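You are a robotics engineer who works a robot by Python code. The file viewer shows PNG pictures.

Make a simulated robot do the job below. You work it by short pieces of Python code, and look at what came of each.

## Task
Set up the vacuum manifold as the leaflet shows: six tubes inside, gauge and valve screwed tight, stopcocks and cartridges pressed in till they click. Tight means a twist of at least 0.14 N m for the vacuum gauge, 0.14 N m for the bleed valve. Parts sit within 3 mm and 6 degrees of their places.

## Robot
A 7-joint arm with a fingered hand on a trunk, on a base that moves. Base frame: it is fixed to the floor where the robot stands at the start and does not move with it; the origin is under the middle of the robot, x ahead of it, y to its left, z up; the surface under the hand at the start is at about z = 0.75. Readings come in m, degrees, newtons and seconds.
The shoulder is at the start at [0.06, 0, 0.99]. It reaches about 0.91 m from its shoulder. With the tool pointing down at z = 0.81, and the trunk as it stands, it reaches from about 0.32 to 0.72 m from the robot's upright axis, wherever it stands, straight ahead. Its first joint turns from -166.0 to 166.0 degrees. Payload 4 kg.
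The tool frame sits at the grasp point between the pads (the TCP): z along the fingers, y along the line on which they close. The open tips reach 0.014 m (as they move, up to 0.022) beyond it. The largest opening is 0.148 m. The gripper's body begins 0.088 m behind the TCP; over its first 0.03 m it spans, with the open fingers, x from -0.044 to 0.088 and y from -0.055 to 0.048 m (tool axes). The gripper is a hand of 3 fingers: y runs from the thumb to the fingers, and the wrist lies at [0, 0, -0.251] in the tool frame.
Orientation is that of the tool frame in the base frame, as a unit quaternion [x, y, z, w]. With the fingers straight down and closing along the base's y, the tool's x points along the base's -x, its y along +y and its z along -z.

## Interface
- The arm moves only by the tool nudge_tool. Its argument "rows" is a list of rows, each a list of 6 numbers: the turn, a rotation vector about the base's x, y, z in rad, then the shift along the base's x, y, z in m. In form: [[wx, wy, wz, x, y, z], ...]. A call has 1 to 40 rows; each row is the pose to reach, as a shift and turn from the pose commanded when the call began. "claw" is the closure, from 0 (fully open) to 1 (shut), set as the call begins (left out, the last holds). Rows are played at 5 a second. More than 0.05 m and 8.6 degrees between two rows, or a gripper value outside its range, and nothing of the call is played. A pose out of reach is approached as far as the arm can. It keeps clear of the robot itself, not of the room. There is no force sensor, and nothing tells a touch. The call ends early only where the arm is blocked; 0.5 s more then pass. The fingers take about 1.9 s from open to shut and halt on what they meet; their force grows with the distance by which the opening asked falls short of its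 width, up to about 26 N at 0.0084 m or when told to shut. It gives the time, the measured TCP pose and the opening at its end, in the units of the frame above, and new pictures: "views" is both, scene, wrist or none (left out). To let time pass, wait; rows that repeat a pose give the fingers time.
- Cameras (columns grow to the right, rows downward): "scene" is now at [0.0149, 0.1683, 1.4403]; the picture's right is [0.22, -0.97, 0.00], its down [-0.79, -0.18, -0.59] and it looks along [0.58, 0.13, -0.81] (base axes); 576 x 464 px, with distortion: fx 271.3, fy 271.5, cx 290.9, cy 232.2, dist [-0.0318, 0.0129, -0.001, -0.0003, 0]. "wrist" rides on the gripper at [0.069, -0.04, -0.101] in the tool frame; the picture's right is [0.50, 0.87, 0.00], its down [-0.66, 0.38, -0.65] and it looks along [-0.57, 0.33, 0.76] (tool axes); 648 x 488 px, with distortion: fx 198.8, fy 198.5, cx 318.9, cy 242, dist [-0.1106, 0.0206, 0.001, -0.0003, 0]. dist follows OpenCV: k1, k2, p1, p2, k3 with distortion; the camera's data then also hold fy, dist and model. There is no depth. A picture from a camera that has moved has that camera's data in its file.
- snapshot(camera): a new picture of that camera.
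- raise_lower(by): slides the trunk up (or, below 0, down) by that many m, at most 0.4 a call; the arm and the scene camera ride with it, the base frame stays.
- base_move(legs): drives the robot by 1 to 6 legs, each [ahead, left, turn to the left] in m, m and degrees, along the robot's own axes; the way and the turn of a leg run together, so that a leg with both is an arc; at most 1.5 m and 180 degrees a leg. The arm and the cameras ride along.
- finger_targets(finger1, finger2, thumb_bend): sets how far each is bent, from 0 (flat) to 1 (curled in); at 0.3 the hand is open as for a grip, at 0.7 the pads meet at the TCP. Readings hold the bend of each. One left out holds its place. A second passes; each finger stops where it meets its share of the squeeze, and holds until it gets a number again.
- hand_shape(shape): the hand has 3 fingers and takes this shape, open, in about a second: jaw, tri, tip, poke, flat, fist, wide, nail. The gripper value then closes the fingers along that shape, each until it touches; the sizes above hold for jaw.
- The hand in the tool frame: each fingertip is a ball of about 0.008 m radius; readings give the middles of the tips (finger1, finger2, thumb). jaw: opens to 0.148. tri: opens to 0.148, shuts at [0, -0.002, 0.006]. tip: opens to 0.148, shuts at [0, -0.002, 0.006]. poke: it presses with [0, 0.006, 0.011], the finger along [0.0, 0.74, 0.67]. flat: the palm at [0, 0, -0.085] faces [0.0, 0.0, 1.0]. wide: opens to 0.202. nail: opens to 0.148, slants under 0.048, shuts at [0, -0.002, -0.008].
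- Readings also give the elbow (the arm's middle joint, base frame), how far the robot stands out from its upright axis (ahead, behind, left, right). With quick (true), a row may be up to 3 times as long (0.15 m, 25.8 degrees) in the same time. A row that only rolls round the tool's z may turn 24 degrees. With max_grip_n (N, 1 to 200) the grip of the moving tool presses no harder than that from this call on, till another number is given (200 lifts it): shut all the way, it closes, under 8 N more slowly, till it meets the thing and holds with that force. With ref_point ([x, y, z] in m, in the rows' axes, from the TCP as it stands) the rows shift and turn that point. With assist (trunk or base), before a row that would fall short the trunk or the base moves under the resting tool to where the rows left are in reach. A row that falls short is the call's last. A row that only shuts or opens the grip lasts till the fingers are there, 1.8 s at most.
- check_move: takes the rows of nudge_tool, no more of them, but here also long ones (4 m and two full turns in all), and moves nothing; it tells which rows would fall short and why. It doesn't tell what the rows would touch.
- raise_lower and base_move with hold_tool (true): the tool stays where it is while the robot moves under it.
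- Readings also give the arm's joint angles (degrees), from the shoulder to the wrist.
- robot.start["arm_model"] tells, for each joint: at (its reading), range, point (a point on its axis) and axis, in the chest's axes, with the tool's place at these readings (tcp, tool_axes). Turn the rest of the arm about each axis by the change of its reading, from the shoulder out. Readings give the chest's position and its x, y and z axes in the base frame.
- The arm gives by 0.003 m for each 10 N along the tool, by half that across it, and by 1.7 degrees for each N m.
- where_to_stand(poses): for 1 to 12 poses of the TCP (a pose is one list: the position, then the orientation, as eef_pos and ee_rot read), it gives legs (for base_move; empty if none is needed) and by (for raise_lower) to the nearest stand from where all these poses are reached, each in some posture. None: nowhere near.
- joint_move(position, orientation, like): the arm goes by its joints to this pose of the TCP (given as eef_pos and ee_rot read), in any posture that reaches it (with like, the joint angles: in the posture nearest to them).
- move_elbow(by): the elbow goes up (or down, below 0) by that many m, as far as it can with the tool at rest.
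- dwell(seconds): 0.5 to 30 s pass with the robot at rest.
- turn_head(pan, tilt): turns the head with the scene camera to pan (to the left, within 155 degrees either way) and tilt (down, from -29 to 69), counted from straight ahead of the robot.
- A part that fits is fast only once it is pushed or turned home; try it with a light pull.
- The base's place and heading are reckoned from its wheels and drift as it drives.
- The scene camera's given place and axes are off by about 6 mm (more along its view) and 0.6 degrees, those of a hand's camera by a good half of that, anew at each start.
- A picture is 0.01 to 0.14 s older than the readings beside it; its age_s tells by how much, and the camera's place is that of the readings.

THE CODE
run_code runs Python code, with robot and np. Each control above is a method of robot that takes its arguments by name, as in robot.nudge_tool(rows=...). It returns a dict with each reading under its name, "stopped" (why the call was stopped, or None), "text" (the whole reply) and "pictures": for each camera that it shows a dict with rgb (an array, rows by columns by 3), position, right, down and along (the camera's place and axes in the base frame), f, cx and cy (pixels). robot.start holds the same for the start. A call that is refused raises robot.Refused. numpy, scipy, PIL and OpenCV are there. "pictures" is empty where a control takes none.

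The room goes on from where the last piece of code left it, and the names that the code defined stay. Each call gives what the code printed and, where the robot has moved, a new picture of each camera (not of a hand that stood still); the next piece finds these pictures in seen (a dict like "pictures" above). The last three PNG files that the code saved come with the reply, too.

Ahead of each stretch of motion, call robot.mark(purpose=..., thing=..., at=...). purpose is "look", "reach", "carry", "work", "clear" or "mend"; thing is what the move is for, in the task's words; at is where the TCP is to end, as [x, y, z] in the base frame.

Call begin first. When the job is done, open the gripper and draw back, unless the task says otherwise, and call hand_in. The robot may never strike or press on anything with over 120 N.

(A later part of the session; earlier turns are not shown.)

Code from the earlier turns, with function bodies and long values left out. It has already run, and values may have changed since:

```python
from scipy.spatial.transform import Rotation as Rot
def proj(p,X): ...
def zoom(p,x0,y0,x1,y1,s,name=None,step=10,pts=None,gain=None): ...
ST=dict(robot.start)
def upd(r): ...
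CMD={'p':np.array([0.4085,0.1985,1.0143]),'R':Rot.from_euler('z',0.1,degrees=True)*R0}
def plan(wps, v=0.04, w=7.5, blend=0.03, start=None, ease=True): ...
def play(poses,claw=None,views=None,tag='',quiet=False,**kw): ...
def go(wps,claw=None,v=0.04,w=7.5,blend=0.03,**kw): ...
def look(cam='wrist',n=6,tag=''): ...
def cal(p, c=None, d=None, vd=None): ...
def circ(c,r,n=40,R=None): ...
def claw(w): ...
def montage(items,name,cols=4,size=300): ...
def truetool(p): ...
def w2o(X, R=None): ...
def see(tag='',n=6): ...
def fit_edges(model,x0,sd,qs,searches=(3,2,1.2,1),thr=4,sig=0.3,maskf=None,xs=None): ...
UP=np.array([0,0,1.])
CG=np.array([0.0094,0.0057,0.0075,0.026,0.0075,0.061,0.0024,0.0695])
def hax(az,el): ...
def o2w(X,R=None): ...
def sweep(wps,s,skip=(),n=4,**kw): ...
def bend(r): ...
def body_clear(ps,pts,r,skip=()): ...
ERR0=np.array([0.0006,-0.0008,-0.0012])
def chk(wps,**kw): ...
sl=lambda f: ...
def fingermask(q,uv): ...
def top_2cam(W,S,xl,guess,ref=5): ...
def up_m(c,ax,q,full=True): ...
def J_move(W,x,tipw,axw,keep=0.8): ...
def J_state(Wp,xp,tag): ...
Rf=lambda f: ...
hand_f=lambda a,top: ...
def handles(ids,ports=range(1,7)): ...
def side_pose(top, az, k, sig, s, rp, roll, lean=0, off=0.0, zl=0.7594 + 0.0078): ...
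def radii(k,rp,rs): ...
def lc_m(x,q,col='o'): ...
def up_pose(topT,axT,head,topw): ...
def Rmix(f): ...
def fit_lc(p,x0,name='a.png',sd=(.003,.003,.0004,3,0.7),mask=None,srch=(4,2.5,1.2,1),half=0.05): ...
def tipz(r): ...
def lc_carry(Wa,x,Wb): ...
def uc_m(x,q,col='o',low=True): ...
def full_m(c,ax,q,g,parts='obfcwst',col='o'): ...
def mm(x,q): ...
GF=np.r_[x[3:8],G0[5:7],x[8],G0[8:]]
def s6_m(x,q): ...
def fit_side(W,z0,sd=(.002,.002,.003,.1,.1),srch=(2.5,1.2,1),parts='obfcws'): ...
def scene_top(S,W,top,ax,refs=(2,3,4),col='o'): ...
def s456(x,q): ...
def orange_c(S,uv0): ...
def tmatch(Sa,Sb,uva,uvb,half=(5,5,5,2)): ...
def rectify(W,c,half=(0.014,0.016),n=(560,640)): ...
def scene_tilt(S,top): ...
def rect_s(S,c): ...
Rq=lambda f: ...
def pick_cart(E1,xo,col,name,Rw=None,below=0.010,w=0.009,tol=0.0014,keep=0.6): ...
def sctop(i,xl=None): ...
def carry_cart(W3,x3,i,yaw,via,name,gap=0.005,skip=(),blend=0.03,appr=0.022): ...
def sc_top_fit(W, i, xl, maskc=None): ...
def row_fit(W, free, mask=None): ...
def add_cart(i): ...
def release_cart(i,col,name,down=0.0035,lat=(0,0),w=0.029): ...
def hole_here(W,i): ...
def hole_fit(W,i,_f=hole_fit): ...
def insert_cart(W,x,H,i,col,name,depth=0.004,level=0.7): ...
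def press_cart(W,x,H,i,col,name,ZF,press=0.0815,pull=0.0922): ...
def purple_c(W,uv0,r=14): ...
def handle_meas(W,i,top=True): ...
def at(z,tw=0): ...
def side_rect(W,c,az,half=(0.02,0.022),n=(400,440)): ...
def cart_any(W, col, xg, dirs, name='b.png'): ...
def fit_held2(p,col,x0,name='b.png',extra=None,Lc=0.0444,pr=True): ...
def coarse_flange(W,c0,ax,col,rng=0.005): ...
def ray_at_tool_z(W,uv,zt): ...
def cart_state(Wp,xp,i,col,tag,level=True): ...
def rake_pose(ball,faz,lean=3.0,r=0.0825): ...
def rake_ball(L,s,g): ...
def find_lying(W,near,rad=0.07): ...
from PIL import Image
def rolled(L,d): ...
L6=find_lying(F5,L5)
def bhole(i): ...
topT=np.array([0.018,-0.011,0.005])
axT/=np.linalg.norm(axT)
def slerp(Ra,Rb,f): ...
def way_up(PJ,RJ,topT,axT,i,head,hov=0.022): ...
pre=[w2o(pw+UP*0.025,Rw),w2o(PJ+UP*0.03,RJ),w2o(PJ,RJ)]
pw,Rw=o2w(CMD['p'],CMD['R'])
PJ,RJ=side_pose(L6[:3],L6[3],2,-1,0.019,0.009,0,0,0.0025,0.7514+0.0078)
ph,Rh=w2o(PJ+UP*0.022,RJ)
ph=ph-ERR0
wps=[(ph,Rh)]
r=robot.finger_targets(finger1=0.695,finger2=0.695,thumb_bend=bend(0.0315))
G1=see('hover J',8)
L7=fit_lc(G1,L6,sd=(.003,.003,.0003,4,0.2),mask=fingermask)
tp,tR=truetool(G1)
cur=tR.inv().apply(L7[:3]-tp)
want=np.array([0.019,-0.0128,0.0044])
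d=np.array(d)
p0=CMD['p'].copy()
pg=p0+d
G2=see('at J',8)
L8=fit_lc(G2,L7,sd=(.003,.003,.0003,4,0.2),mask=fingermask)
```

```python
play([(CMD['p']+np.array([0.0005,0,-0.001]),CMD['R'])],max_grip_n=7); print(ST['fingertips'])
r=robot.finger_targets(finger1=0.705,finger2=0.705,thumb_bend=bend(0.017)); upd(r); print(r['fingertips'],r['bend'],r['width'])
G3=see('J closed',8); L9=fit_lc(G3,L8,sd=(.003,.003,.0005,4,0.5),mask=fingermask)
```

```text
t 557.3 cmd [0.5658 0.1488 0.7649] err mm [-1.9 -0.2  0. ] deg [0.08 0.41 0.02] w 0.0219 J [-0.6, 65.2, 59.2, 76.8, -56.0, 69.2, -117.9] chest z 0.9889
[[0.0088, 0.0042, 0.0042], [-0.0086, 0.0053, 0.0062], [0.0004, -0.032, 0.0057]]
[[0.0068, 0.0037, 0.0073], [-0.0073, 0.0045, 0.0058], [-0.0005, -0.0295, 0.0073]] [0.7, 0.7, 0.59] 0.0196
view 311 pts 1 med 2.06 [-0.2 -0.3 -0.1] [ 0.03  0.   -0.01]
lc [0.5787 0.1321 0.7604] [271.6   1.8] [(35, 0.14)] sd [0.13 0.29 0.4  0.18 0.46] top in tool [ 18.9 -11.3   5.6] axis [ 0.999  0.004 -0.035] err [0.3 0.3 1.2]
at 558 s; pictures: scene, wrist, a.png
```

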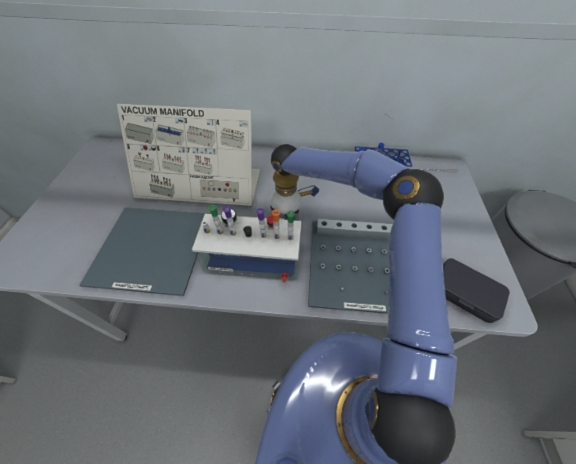

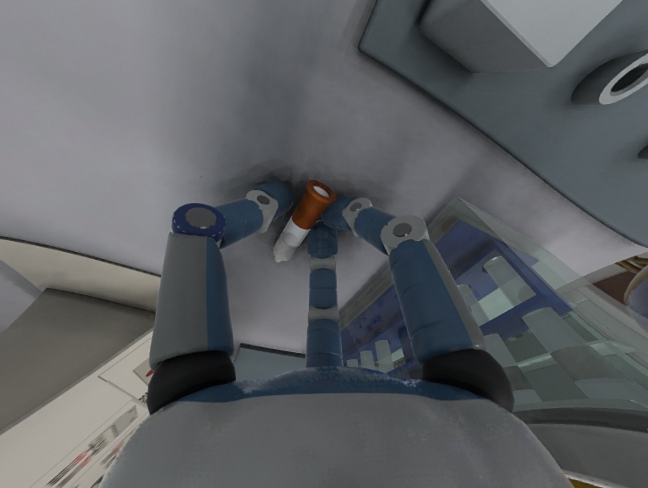

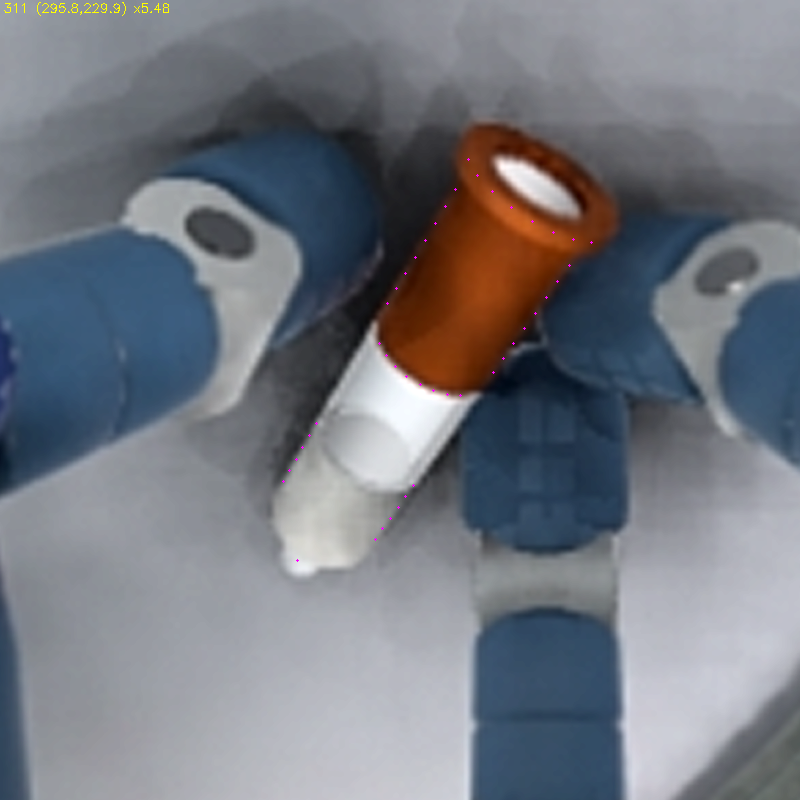

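```python
p0=CMD['p'].copy()
play([(p0+UP*0.0008,CMD['R']),(p0+UP*0.0013,CMD['R']),(p0+UP*0.0013,CMD['R'])]); print(ST['fingertips'],ST['bend'])
G4=see('J closed2',8); L10=fit_lc(G4,L9,sd=(.003,.003,.0005,4,0.5),mask=fingermask)
```

```text
t 558.9 cmd [0.5658 0.1488 0.7662] err mm [-0.8 -0.6 -1.1] deg [0.08 0.24 0.02] w 0.0196 J [-0.6, 65.0, 59.2, 77.0, -56.1, 69.1, -117.7] chest z 0.9888
[[0.0068, 0.0037, 0.0073], [-0.0073, 0.0045, 0.0058], [-0.0005, -0.0295, 0.0073]] [0.7, 0.7, 0.59]
view 312 pts 1 med 2.08 [-0.2 -0.3 -0.1] [ 0.03  0.   -0.01]
lc [0.5786 0.1323 0.7602] [271.7   1.7] [(35, 0.13)] sd [0.13 0.3  0.4  0.18 0.46] top in tool [ 18.7 -11.7   5.9] axis [ 0.999  0.004 -0.033] err [-0.2  0.3  0. ]
at 559 s; pictures: scene, wrist, a.png
```

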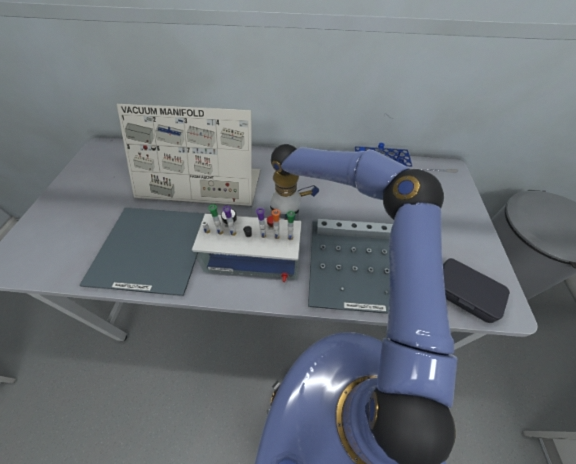

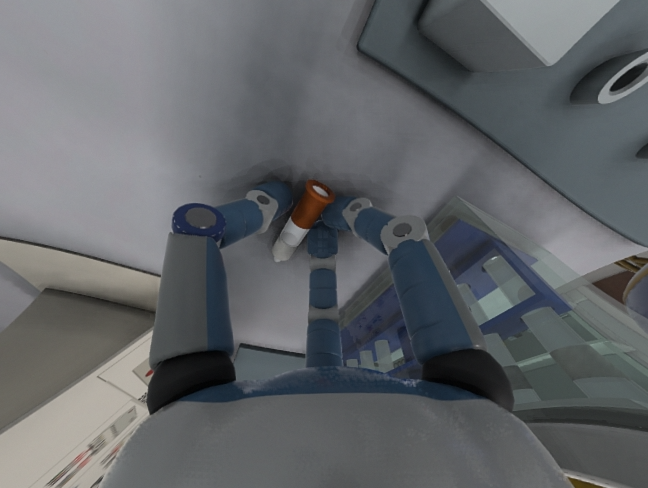

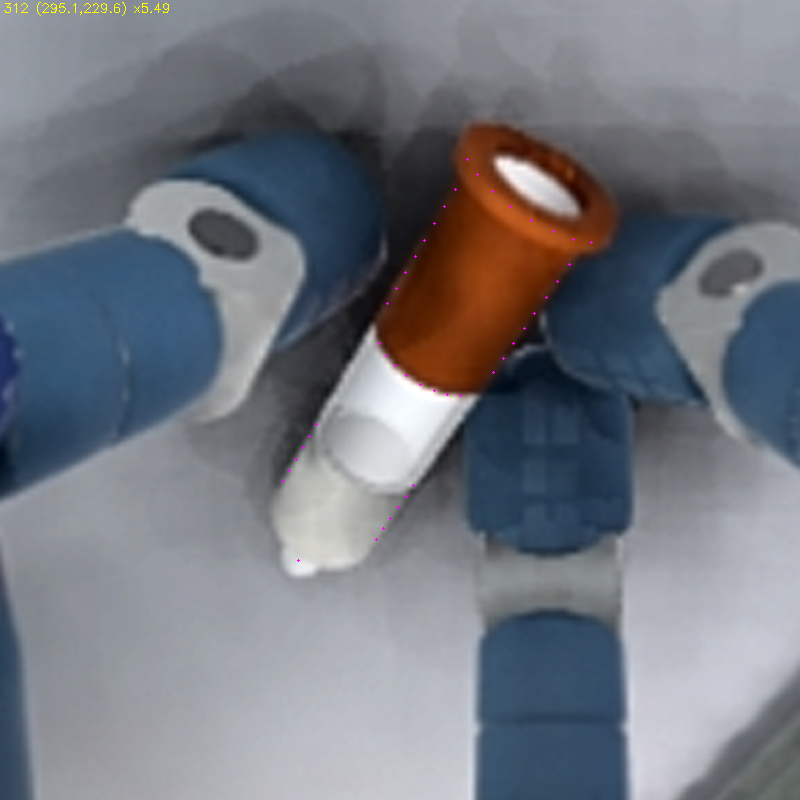

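```python
r=robot.finger_targets(finger1=0.705,finger2=0.705,thumb_bend=bend(0.017)); upd(r); print(r['fingertips'],r['bend'],r['width'])
G5=see('J closed3',8); L11=fit_lc(G5,L10,sd=(.003,.003,.0005,4,0.5),mask=fingermask)
```

```text
[[0.0068, 0.0037, 0.0073], [-0.0073, 0.0045, 0.0058], [-0.0005, -0.0317, 0.0083]] [0.7, 0.7, 0.61] 0.0189
view 313 pts 1 med 1.86 [-0.2 -0.7  0.1] [ 0.03  0.   -0.01]
lc [0.5794 0.1321 0.7601] [271.5   1.6] [(36, 0.14)] sd [0.14 0.3  0.4  0.18 0.46] top in tool [ 18.7 -11.9   6.8] axis [ 1.     0.006 -0.031] err [0.4 0.1 0.8]
at 560 s; pictures: scene, wrist, a.png
```

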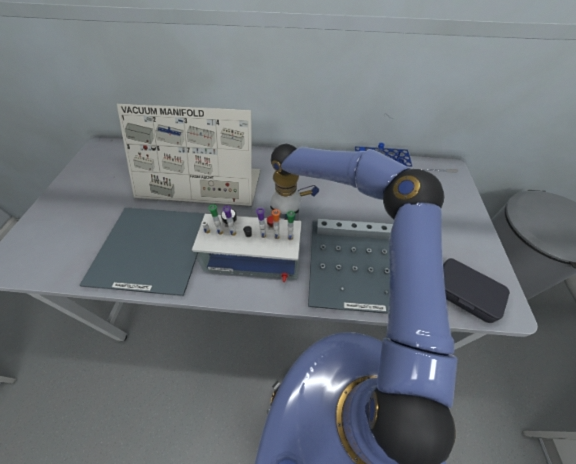

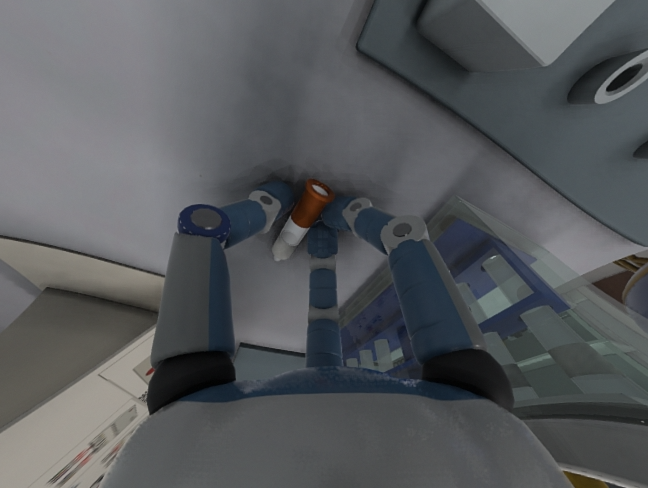

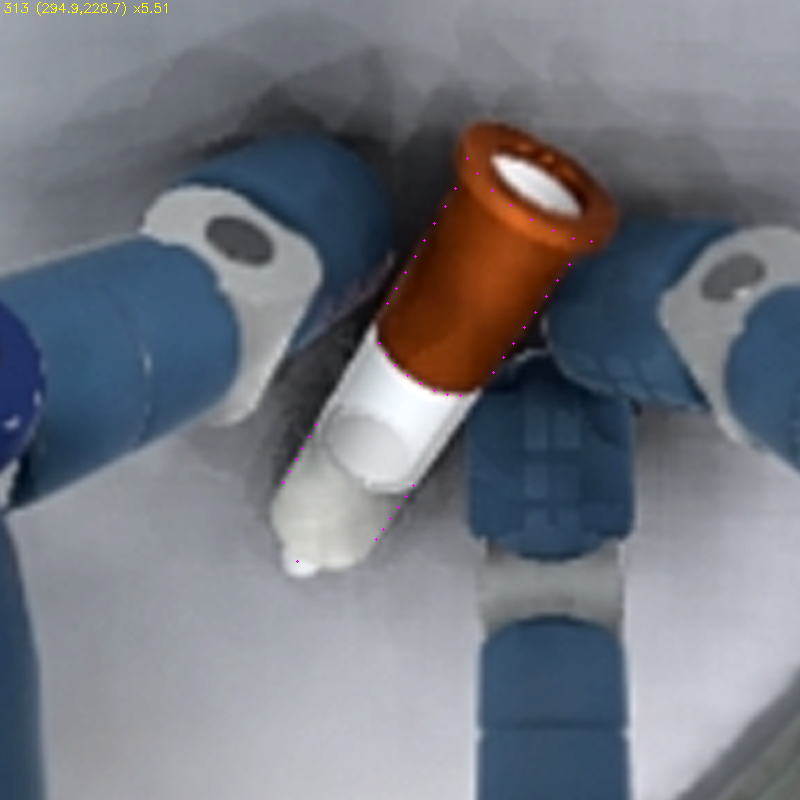

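```python
robot.mark(purpose='mend',thing='orange cartridge',at=(CMD['p']+UP*0.001).round(3).tolist())
r=robot.finger_targets(thumb_bend=bend(0.0315)); upd(r); print(r['fingertips'],r['bend'],np.array(r['eef_pos'])-CMD['p'])
play([(CMD['p']+UP*0.001,CMD['R'])]); print(ST['fingertips'])
G6=see('J reopened',8); L12=fit_lc(G6,L11,sd=(.003,.003,.0003,4,0.2),mask=fingermask)
```

```text
[[0.0068, 0.0037, 0.0073], [-0.0073, 0.0045, 0.0058], [0.0002, -0.0413, 0.0078]] [0.7, 0.7, 0.55] [-0.00025487  0.00012226  0.00072922]
t 561.8 cmd [0.5658 0.1488 0.7672] err mm [ 1.3 -0.5 -2.3] deg [0.16 0.49 0.02] w 0.0214 J [-0.6, 65.0, 59.2, 76.8, -56.0, 69.2, -117.8] chest z 0.9888
[[0.0068, 0.0037, 0.0073], [-0.0073, 0.0045, 0.0058], [0.0, -0.0315, 0.0078]]
view 314 pts 1 med 1.86 [ 0.8 -0.   0.1] [ 0.02 -0.   -0.01]
lc [0.5795 0.1317 0.7599] [271.6   1.6] [(33, 0.13)] sd [0.11 0.22 0.27 0.14 0.2 ] top in tool [ 19.  -11.9   5.4] axis [ 1.     0.005 -0.03 ] err [ 0.5 -0.1 -1.6]
at 562 s; pictures: scene, wrist, a.png
```

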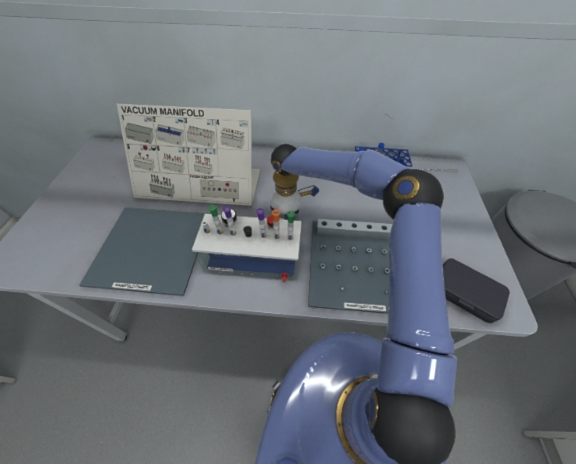

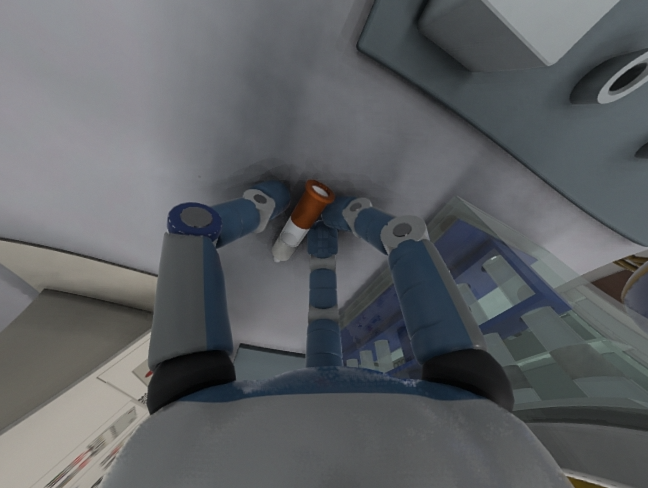

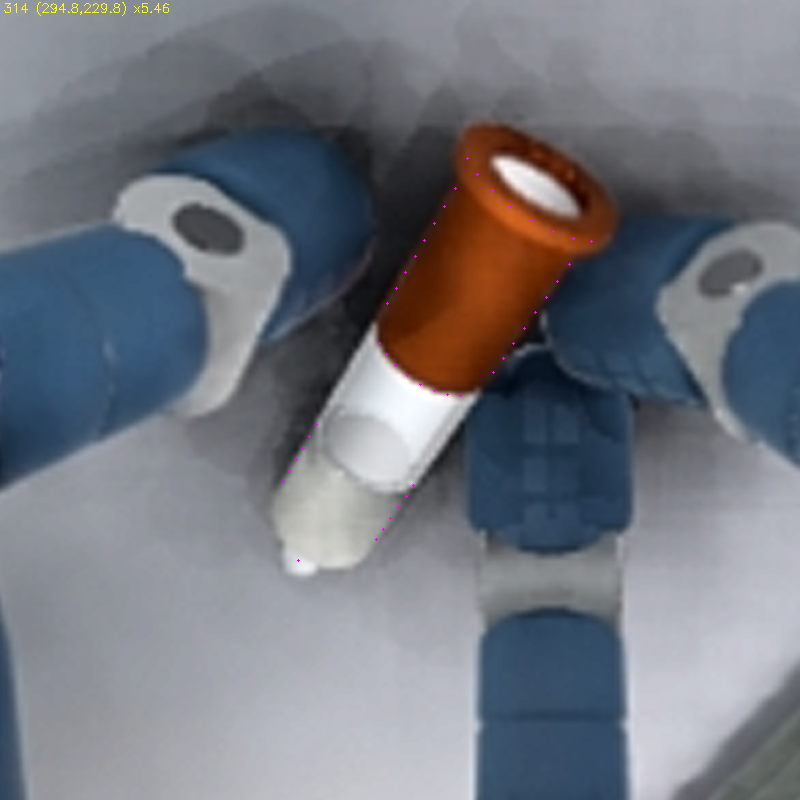

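```python
play([(CMD['p']+UP*0.0012,CMD['R'])]); print(ST['fingertips'])
G7=see('J lifted',8); L13=fit_lc(G7,L12,sd=(.003,.003,.0003,4,0.2),mask=fingermask)
# how far the hand moved between the two pictures, from the part's picture alone (its height held fixed)
for W_ in (G2,G3,G4,G5,G6,G7):
    x=fit_edges(lc_m,np.r_[L8[:2],0.7607,L8[3],1.9],(.003,.003,.00001,4,0.01),[cal(W_)],searches=(4,2.5,1.2,1),thr=5,maskf=fingermask)[0]
    tp,tR=truetool(W_); print(W_['id'],(tR.inv().apply(x[:3]-tp)*1000).round(1),x[:2].round(4),tp.round(4),W_['position'].round(4))
```

```text
t 562.3 cmd [0.5658 0.1488 0.7684] err mm [ 0.3  0.1 -1. ] deg [0.16 0.49 0.02] w 0.0225 J [-0.8, 65.0, 59.3, 76.5, -55.8, 69.5, -117.9] chest z 0.9889
[[0.0068, 0.0037, 0.0073], [-0.0073, 0.0045, 0.0058], [0.0, -0.0326, 0.0061]]
view 315 pts 1 med 1.47 [ 0.5 -0.4  0.4] [ 0.03  0.   -0.01]
lc [0.5792 0.1322 0.76  ] [271.7   1.5] [(36, 0.15)] sd [0.11 0.21 0.27 0.15 0.2 ] top in tool [ 19.8 -12.    7.7] axis [ 1.     0.004 -0.03 ] err [ 0.   1.3 -0.5]
310 [ 18.7 -12.1   4.8] [0.5786 0.132 ] [0.566  0.1502 0.7657] [0.6088 0.0799 0.8657]
311 [ 19.1 -11.3   5.2] [0.5788 0.1319] [0.5668 0.1507 0.7661] [0.6086 0.0809 0.8669]
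312 [ 19.1 -11.9   5.4] [0.5788 0.132 ] [0.5663 0.1506 0.7662] [0.6083 0.0809 0.867 ]
313 [ 19.1 -12.1   6.2] [0.5795 0.1317] [0.5669 0.1505 0.767 ] [0.6086 0.0811 0.8677]
314 [ 19.4 -12.1   4.7] [0.5797 0.1313] [0.5671 0.1503 0.7655] [0.6083 0.0803 0.8661]
315 [ 20.2 -12.2   7. ] [0.5793 0.1318] [0.5665 0.1516 0.7678] [0.6082 0.082  0.868 ]
at 562 s; pictures: scene, wrist, a.png
```

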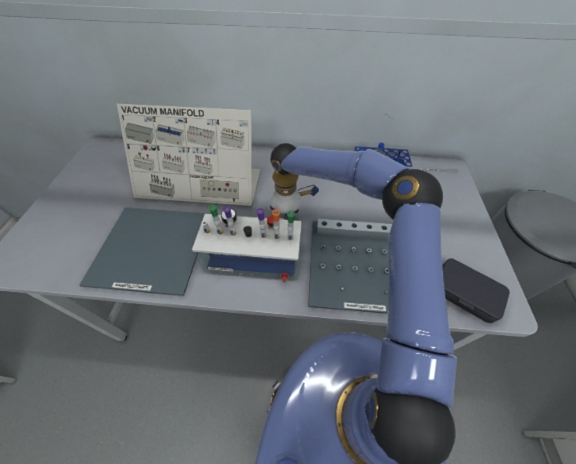

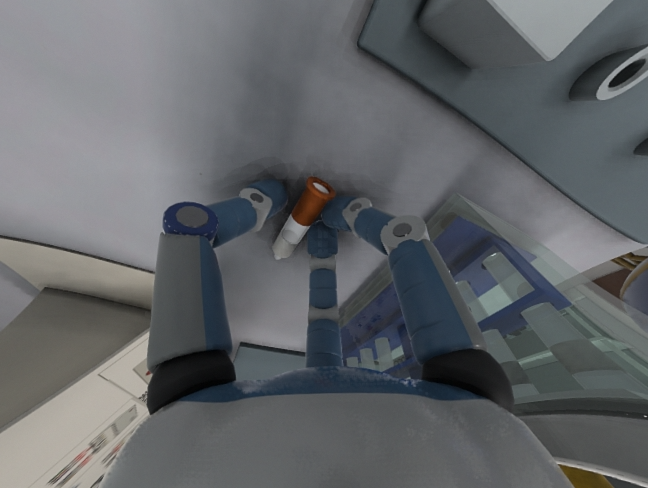

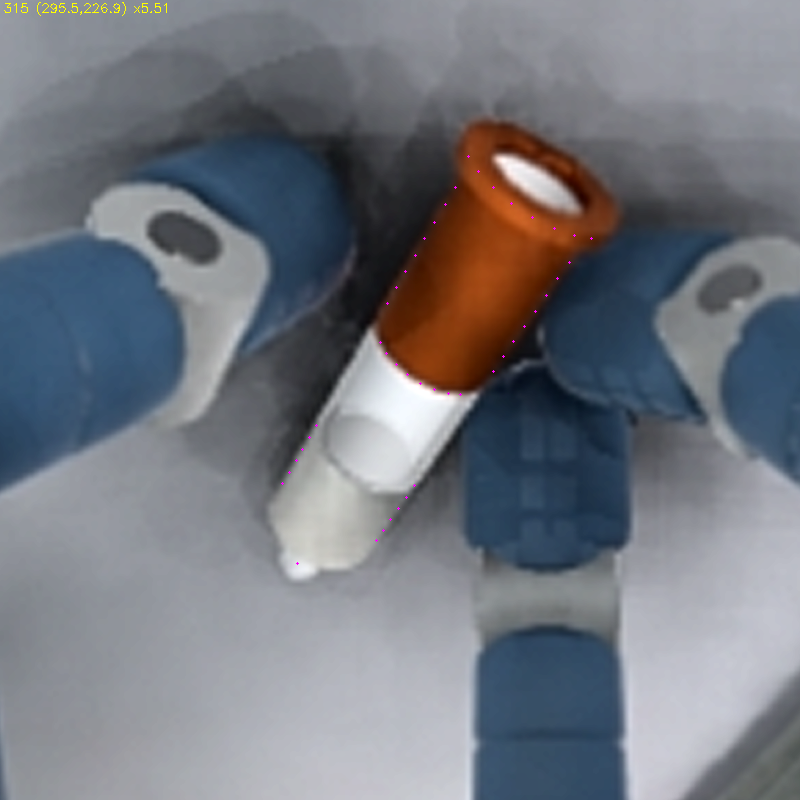

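```python
robot.mark(purpose='reach',thing='orange cartridge',at=CMD['p'].round(3).tolist())
r=robot.finger_targets(finger1=0.705,finger2=0.705,thumb_bend=bend(0.017)); upd(r); print(r['fingertips'],r['bend'],r['width'],np.array(r['eef_pos'])-CMD['p'])
G8=see('J closed4',8); L14=fit_lc(G8,L13,sd=(.003,.003,.0005,4,0.5),mask=fingermask)
```

```text
[[0.0068, 0.0037, 0.0073], [-0.0071, 0.0053, 0.0074], [-0.0001, -0.0236, 0.007]] [0.69, 0.69, 0.63] 0.0135 [ 4.45132202e-04  2.22617243e-05 -9.70782701e-04]
view 316 pts 1 med 2.57 [ 0.3 -0.5  0.4] [ 0.03  0.   -0.  ]
lc [0.5787 0.1305 0.7601] [271.5   1.3] [(12, 0.12)] sd [0.35 0.27 0.46 0.42 0.44] top in tool [ 21.4 -11.6   7.6] axis [ 1.     0.007 -0.026] err [ 0.   1.2 -0.5]
at 564 s; pictures: scene, wrist, a.png
```

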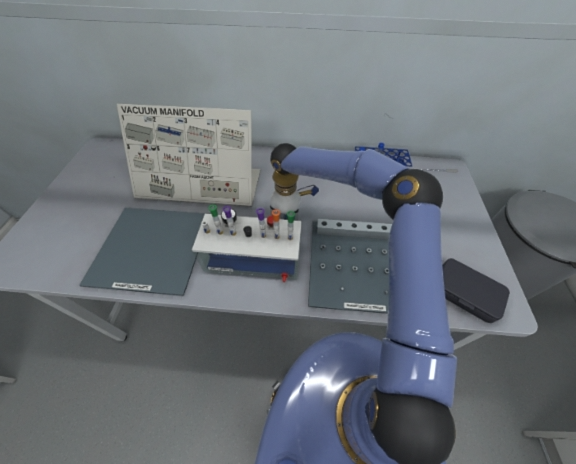

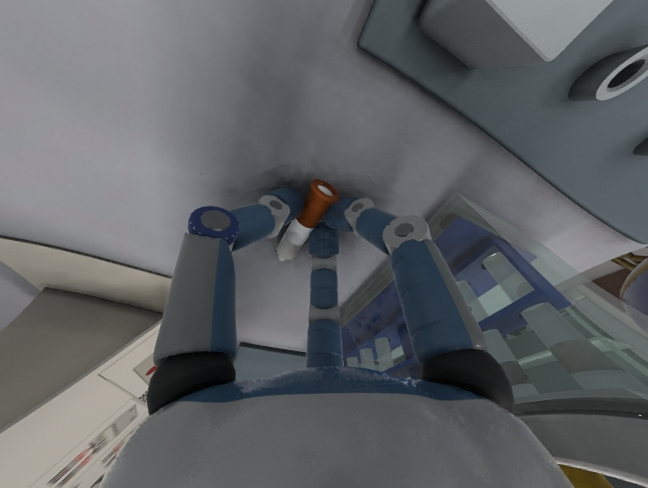

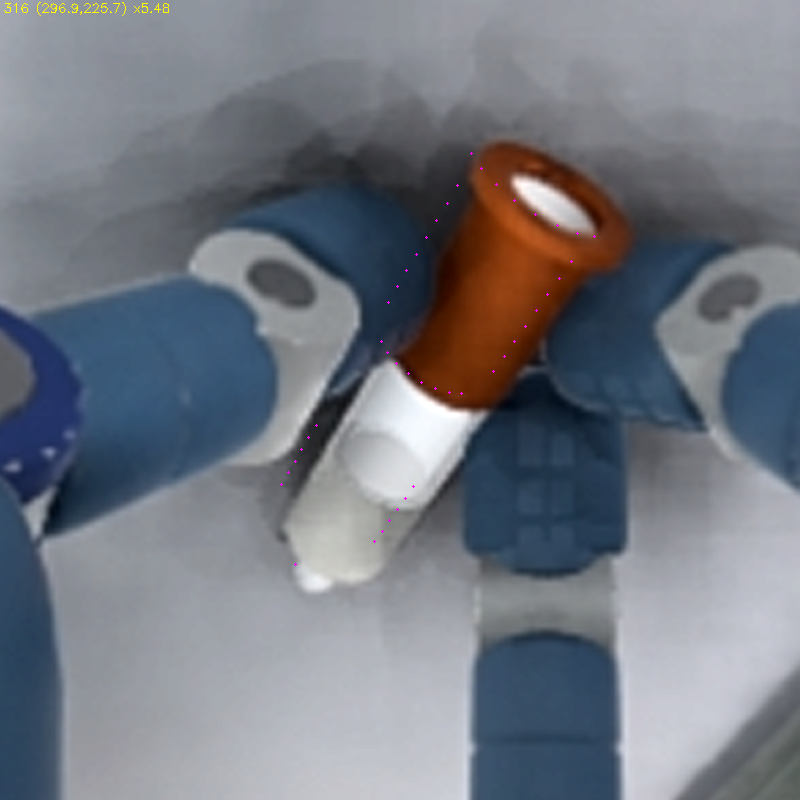

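```python
tp,tR=truetool(G8); x0=L13.copy(); x0[:3]+=tR.apply([0,0.0028,0])
L14=fit_lc(G8,x0,sd=(.003,.003,.0003,4,0.3),mask=fingermask,name='b.png')
robot.mark(purpose='carry',thing='orange cartridge',at=(CMD['p']+UP*0.02).round(3).tolist())
p0=CMD['p'].copy()
play([(p0+UP*z,CMD['R']) for z in (0.004,0.011,0.02)]); print(ST['fingertips'])
G9=see('J up',8); L15=fit_lc(G9,lc_carry(G8,L14,G9),sd=(.001,.001,.001,2,1),mask=fingermask)
```

```text
lc [0.5763 0.132  0.7601] [272.    1.4] [(32, 0.12)] sd [0.12 0.22 0.28 0.16 0.29] top in tool [19.8 -9.2  7.6] axis [ 1.    -0.002 -0.028] err [ 0.   1.2 -0.5]
t 564.7 cmd [0.5658 0.1488 0.7884] err mm [-0.6 -2.7 -1.6] deg [0.16 0.49 0.02] w 0.0115 J [-0.1, 63.2, 60.2, 76.7, -54.5, 71.0, -118.5] chest z 0.9889
[[0.0073, 0.0053, 0.006], [-0.0075, 0.005, 0.0063], [0.0001, -0.0209, 0.0063]]
view 317 pts 2 med 1.14 [ 0.7 -1.3  0.5] [ 0.01 -0.02  0.01]
lc [0.5749 0.1279 0.78  ] [-90.1  -1.6] [(31, 0.1)] sd [0.21 0.35 0.62 0.22 0.58] top in tool [20.8 -7.8  6.4] axis [0.999 0.035 0.027] err [-0.  -1.9 -1.9]
at 565 s; pictures: scene, wrist, b.png, a.png
```

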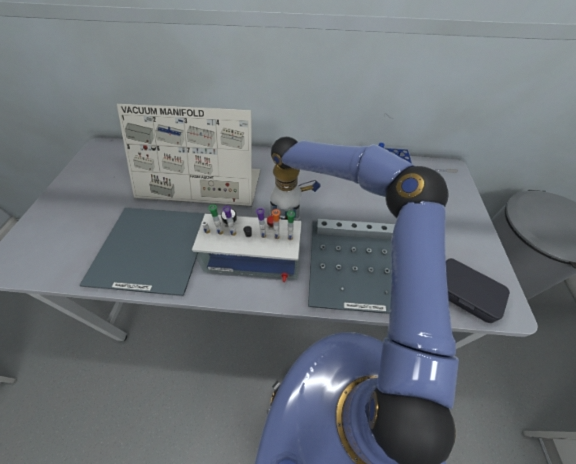

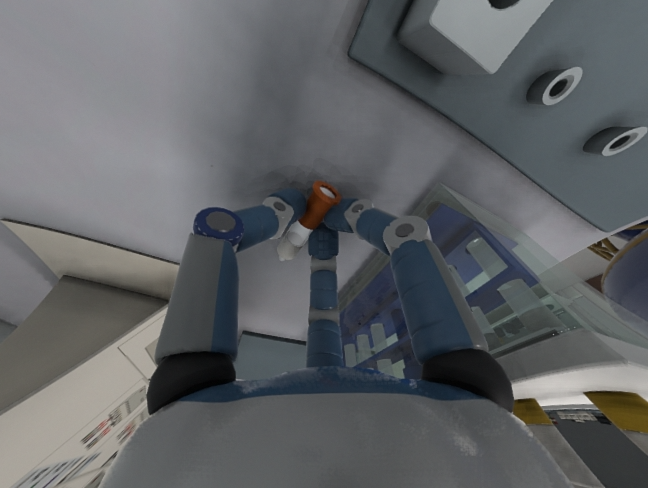

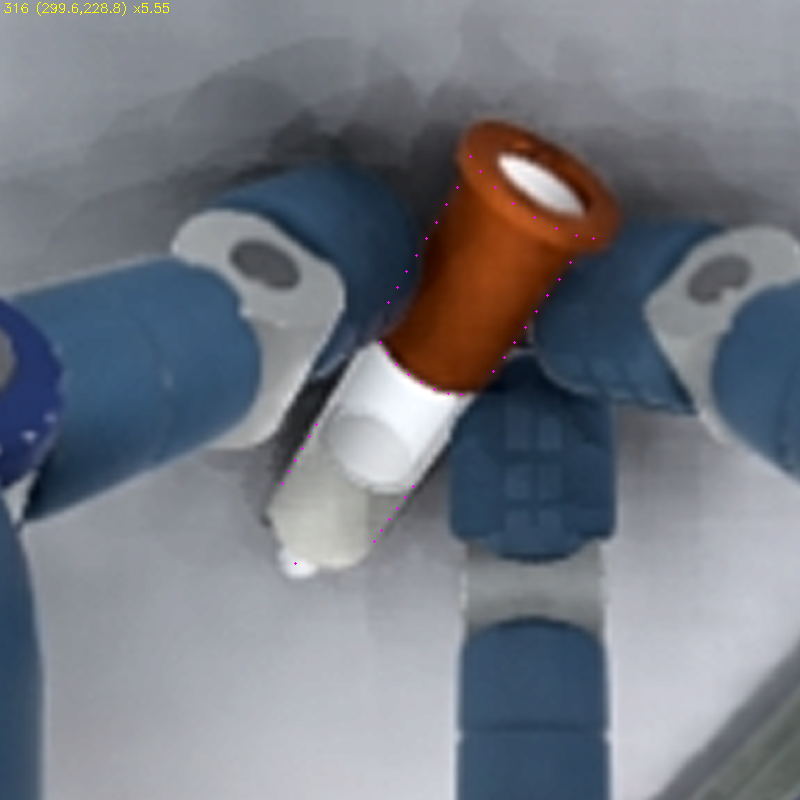

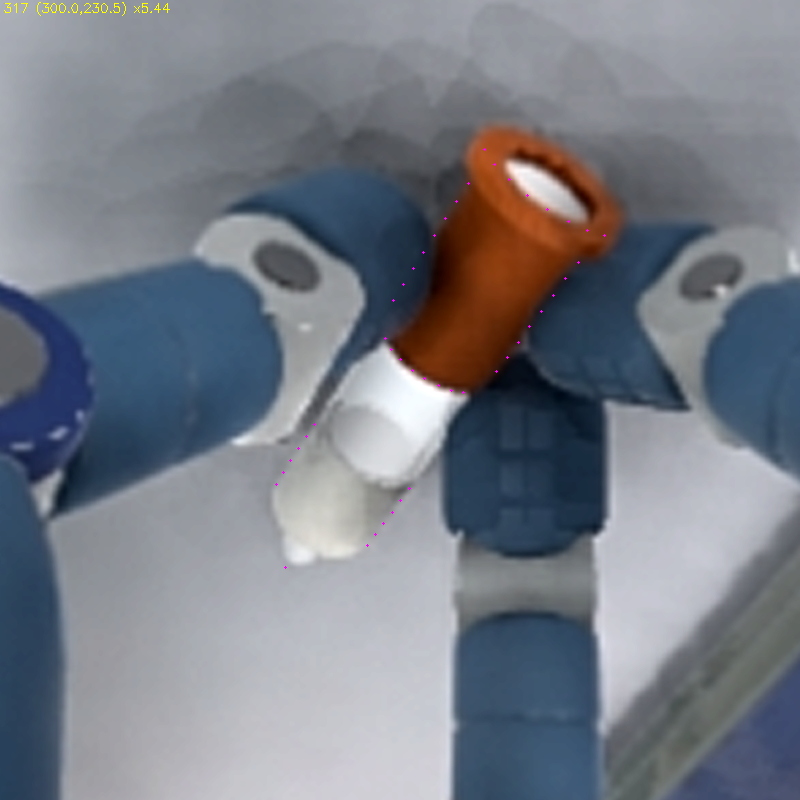

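```python
print(GF)
G9b=see('J up b',10); r=robot.snapshot(camera='scene'); print(r.get('fingertips'))
Image.fromarray(np.hstack([zoom(W_,262,165,362,275,6,None,20,gain=1) for W_ in (G8,G9b)])).save('a.png')
```

```text
[0.00929242 0.00748557 0.02613739 0.04438102 0.00751167 0.0595     0.006      0.00299656 0.0695     0.001     ]
view 318 pts 2 med 1.14 [ 0.7 -1.3  0.5] [ 0.01 -0.02  0.01]
None
at 565 s; pictures: a.png
```

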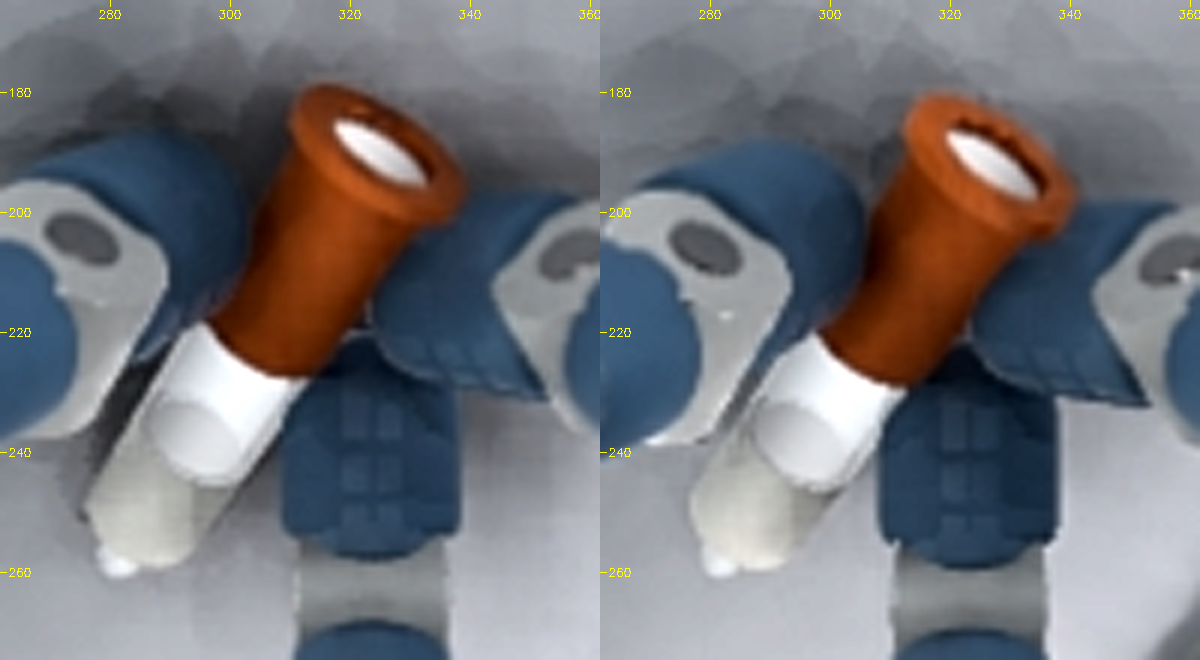

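```python
def fit_in_hand(W,z0,sd=(.002,.002,.003,.1,.1),srch=(2.5,1.2,1),parts='bfcws',name=None):
    tp,tR=truetool(W); q=cal(W); un=lambda z:np.array([1,z[3],z[4]])/np.linalg.norm([1,z[3],z[4]])
    m2=lambda z,q:full_m(tp+tR.apply(z[:3]),tR.apply(un(z)),q,GF,parts)
    z,s,st=fit_edges(m2,z0,sd,[q],searches=srch,thr=5,maskf=fingermask); ax=tR.apply(un(z)); top=tp+tR.apply(z[:3])
    print(W['id'],'top',(z[:3]*1000).round(1),z[3:].round(3),st,'sd',(s*1000).round(1),'at grip',((z[:3]-un(z)*0.02)*1000).round(1),'tip',((z[:3]-un(z)*CG[7])*1000).round(1))
    if name: montage([(W,top-ax*0.035,0.05,np.r_[m2(z,q)[0],[top-ax*CG[7]]])],name,1,800)
    return z,top,ax
for W_,z0 in ((G2,[.0187,-.0121,.0048,0,-.033]),(G7,[.020,-.012,.007,0,-.033]),(G8,[.020,-.0092,.007,0,-.033]),(G9,[.020,-.0082,.006,0.02,-0.02]),(G9b,[.020,-.0082,.006,0.02,-0.02])):
    zz,_,_=fit_in_hand(W_,z0,name='a.png')
```

```text
310 top [ 20.8 -13.2   0.1] [-0.021 -0.141] [(42, 0.12)] sd [ 0.7  0.3  1.1  3.7 10.8] at grip [  1.  -12.8   2.9] tip [-48.  -11.8   9.8]
315 top [ 20.7 -12.    6.4] [ 0.009 -0.044] [(39, 0.11)] sd [ 0.7  0.4  1.2  5.8 14. ] at grip [  0.8 -12.2   7.3] tip [-48.7 -12.6   9.5]
316 top [20.9 -9.8  6.1] [-0.012 -0.044] [(36, 0.09)] sd [ 0.7  0.4  1.2  4.8 15.4] at grip [ 1.  -9.6  7. ] tip [-48.5  -9.    9.2]
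317 top [21.7 -8.7  3.9] [ 0.005 -0.066] [(39, 0.09)] sd [ 0.7  0.4  1.2  5.3 13.2] at grip [ 1.8 -8.8  5.3] tip [-47.6  -9.    8.5]
318 top [21.6 -8.2  4.2] [ 0.014 -0.063] [(38, 0.09)] sd [ 0.7  0.4  1.2  6.9 13.9] at grip [ 1.6 -8.5  5.5] tip [-47.8  -9.1   8.6]
at 565 s; pictures: a.png
```

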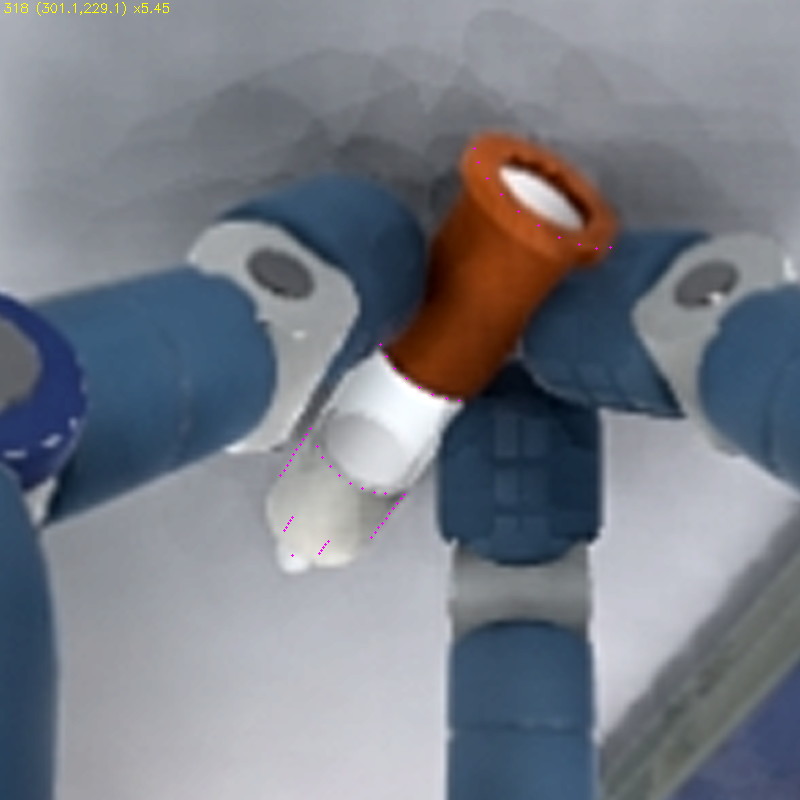

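```python
topT=np.array([0.0207,-0.0082,0.0053]); axT=np.array([1,0.012,-0.05]); axT/=np.linalg.norm(axT)
pw,Rw=o2w(CMD['p'],CMD['R'])
def way2(i,head,hov=0.02,gap=0.006):
    P,R=up_pose(topT,axT,head,bhole(i)+UP*(0.0695+gap)); P=P-ERR0
    f=lambda t,z:np.r_[pw[:2]*(1-t)+P[:2]*t,z]
    return [w2o(f(0.08,0.84),Rw),w2o(f(0.55,0.885),slerp(Rw,R,0.17)),w2o(f(0.95,0.895),slerp(Rw,R,0.55)),w2o(f(1,0.885),slerp(Rw,R,0.9)),w2o(P+UP*hov,R),(*w2o(P,R),0.012)]
body=np.array([topT-axT*s for s in (0,0.02,0.04,0.06,0.066)])
for i,head in ((4,0),(4,-8),(5,-10),(5,-20)):
    wps=way2(i,head); print(i,head,len(plan(wps,v=0.035,w=6.5)))
    sweep(wps,radii(2,0.009,0.021),n=7,blend=0.03)
    ps=plan(wps,v=0.008,w=2,ease=False); print('  body',sorted(body_clear(ps[3:-6],body,0.0095))[:1])
    print('  ',chk(wps+[(wps[-1][0]-UP*0.025,wps[-1][1])])[:400])
```

```text
4 0 23
[(24.1, 'block', 'f2mid', 0.99), (26.7, 'lid', 'palm', 0.0), (28.6, 'table', 'f1tip', 0.0), (31.9, 'chamber', 'palm', 0.0), (32.2, 'valve', 'palm', 0.0), (36.2, 'ringA4', 'palm', 0.99), (39.2, 'ringB4', 'f2prox', 0.99)]
  body [(30, 'block')]
   every row is in reach
fingertips at the last pose, as now bent (base frame): [[0.59, -0.123, 0.831], [0.589, -0.123, 0.816], [0.591, -0.097, 0.824]]
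4 -8 23
[(25.1, 'block', 'f2tip', 0.99), (26.7, 'lid', 'palm', 0.0), (28.6, 'table', 'f1tip', 0.0), (31.9, 'chamber', 'palm', 0.0), (32.2, 'valve', 'palm', 0.0), (37.0, 'ringA3', 'palm', 0.99), (37.6, 'ringB4', 'f2prox', 0.99)]
  body [(30, 'block')]
   every row is in reach
fingertips at the last pose, as now bent (base frame): [[0.588, -0.123, 0.831], [0.587, -0.123, 0.816], [0.592, -0.097, 0.824]]
5 -10 23
[(25.3, 'block', 'f2tip', 0.99), (26.6, 'lid', 'palm', 0.0), (28.5, 'table', 'f1tip', 0.0), (31.8, 'chamber', 'palm', 0.0), (32.3, 'valve', 'palm', 0.0), (36.4, 'ringA4', 'palm', 0.99), (37.5, 'ringB5', 'f2prox', 0.99)]
  body [(30, 'block')]
   every row is in reach
fingertips at the last pose, as now bent (base frame): [[0.594, -0.168, 0.831], [0.593, -0.168, 0.816], [0.599, -0.143, 0.824]]
5 -20 22
[(26.0, 'block', 'f2tip', 0.99), (26.6, 'lid', 'palm', 0.0), (28.5, 'table', 'f1tip', 0.0), (31.8, 'chamber', 'palm', 0.0), (32.3, 'valve', 'palm', 0.0), (36.7, 'ringB5', 'f2mid', 0.99), (37.1, 'ringA4', 'palm', 0.99)]
  body [(31, 'block')]
   every row is in reach
fingertips at the last pose, as now bent (base frame): [[0.592, -0.168, 0.831], [0.591, -0.168, 0.816], [0.601, -0.144, 0.824]]
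at 565 s; pictures: scene, wrist
```

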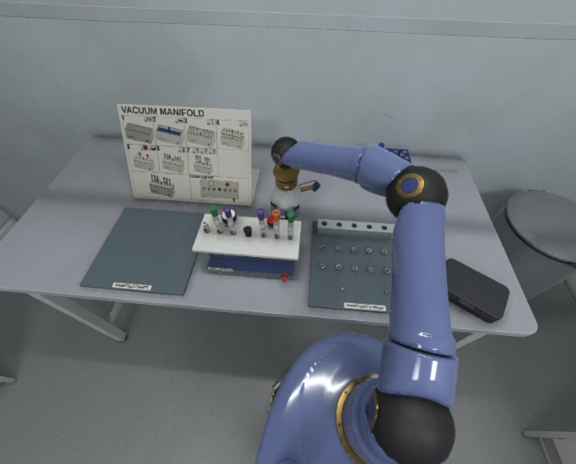

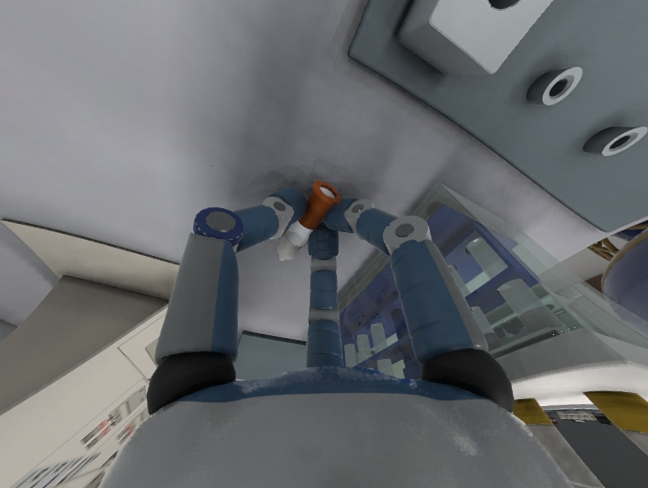

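```python
wps=way2(4,-6,hov=0.008)[:-1]
robot.mark(purpose='mend',thing='orange cartridge',at=wps[-1][0].round(3).tolist())
r=go(wps,v=0.035,w=6.5,blend=0.03); print(r['elbow'],r['fingertips'])
U1=see('over hole4',10); SU1=look('scene',8)
zz,top,ax=fit_in_hand(U1,[.0216,-.0082,.0042,0.014,-0.063],name='a.png'); print(top,ax,(top-ax*CG[7]-bhole(4))*1000)
```

```text
t 569.4 cmd [ 0.5823 -0.1161  0.8587] err mm [-0.2 -1.2  0. ] deg [-0.36  0.12 -0.14] w 0.0113 J [1.7, 47.9, 15.7, 143.4, -164.2, 100.0, -99.4] chest z 0.9901
[0.3643, -0.1498, 1.1882] [[0.0073, 0.0053, 0.006], [-0.0075, 0.005, 0.0063], [0.0001, -0.0209, 0.0063]]
view 319 pts 3 med 0.16 [-0.  -0.5  0.8] [ 0.   -0.03 -0.04]
319 top [20.2 -6.9  8.1] [0.039 0.03 ] [(49, 0.23)] sd [ 0.8  0.4  1.4  6.1 16.8] at grip [ 0.2 -7.7  7.5] tip [-49.2  -9.6   6. ]
[ 0.59537886 -0.10982958  0.87843883] [ 0.07768746 -0.02893263  0.99655786] [-2.08956143 -0.26702773 14.87805674]
at 569 s; pictures: scene, wrist, a.png
```

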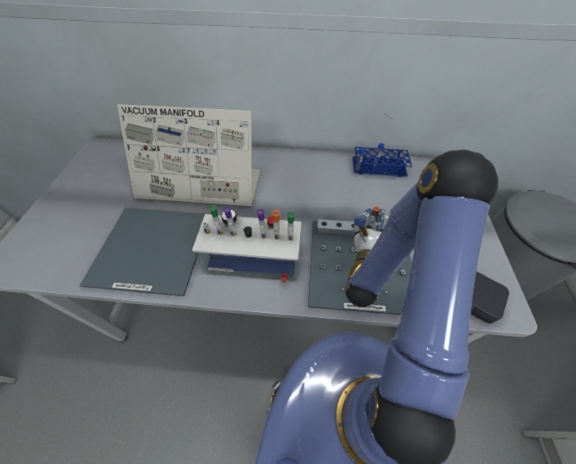

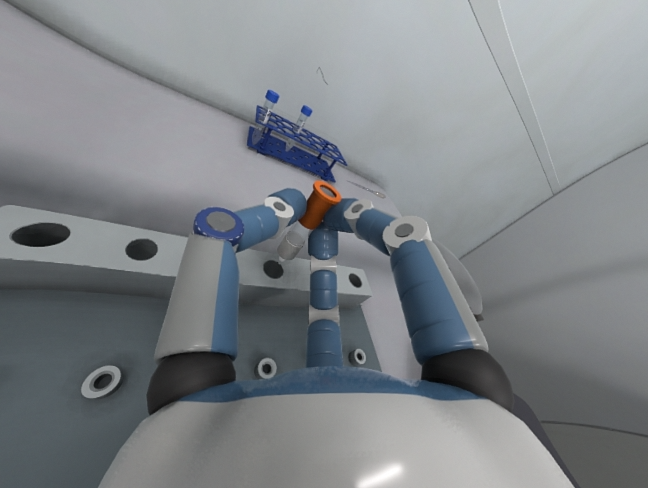

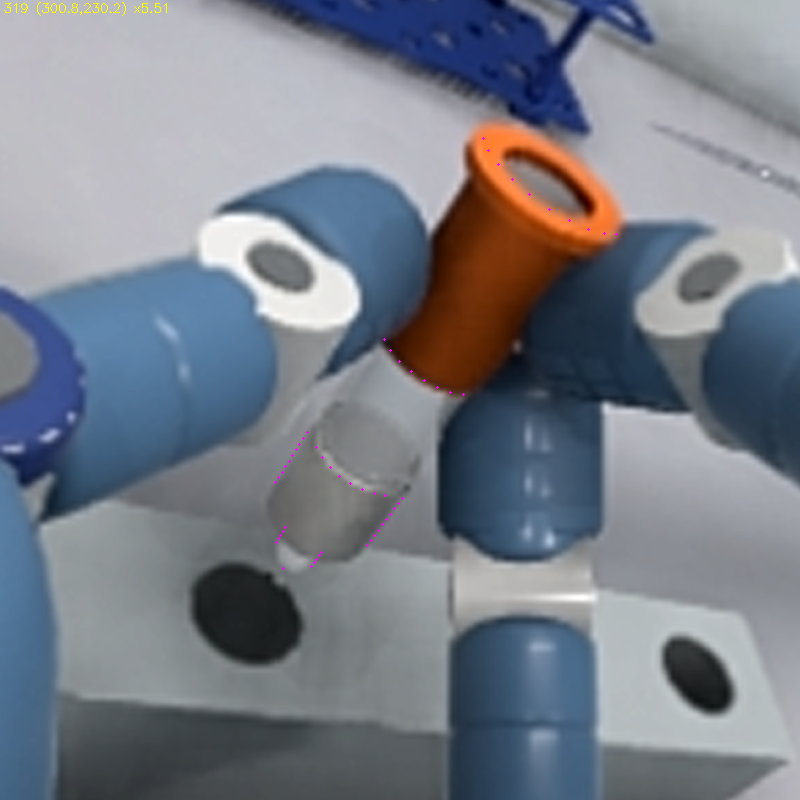

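```python
def fit_bhole(W,i,name=None):
    q=cal(W); b=bhole(i)
    def m(x,q):
        a=np.radians(np.arange(0,360,12.)); c=np.r_[x[:2],b[2]]; X=c+x[2]*np.c_[np.cos(a),np.sin(a),0*a]; X2=c+x[2]*np.c_[np.cos(a+.02),np.sin(a+.02),0*a]; return X,X2
    x,s,st=fit_edges(m,np.r_[b[:2],0.0088],(.003,.003,.001),[q],searches=(3,2,1.2,1),thr=8,maskf=fingermask)
    print('hole',i,((x[:2]-b[:2])*1000).round(1),'r',round(x[2]*1000,2),st); return np.r_[x[:2],b[2]],m(x,q)[0]
pts=[]
for i in (1,2,4,6):
    h,X=fit_bhole(U1,i); pts.append(X)
    if i==4: H4=h
tp,tR=truetool(U1); q=cal(U1)
top=tp+tR.apply(topT); ax=tR.apply(axT); print('tilt',np.degrees(ax[:2]).round(2),'tip-hole',((top-ax*0.0695-H4)*1000).round(1),'shoulder-hole',((top-ax*0.0595-H4)*1000).round(1))
M=full_m(top,ax,q,GF,'obfcws')[0]
zoom(U1,250,170,360,300,8,'a.png',20,pts=proj(q,np.r_[np.vstack(pts),M,[top-ax*0.0695],circ(top-ax*0.0595,0.0075,24)]))
zoom(SU1,345,190,405,250,12,'b.png',10,pts=proj(cal(SU1),np.r_[[top,top-ax*0.0695],circ(top,0.0095,12),circ(H4,0.0088,12)]),gain=1)
```

```text
hole 1 [-0.7 -1. ] r 8.73 [(30, 0.11)]
hole 2 [-0.6 -0.8] r 8.77 [(30, 0.06)]
hole 4 [-0.2 -0.3] r 8.88 [(30, 0.08)]
hole 6 [-0.1  0.1] r 8.5 [(30, 0.02)]
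tilt [0.08 0.35] tip-hole [ 0.8 -0.8 15.2] shoulder-hole [ 0.8 -0.7 25.2]
at 569 s; pictures: a.png, b.png
```

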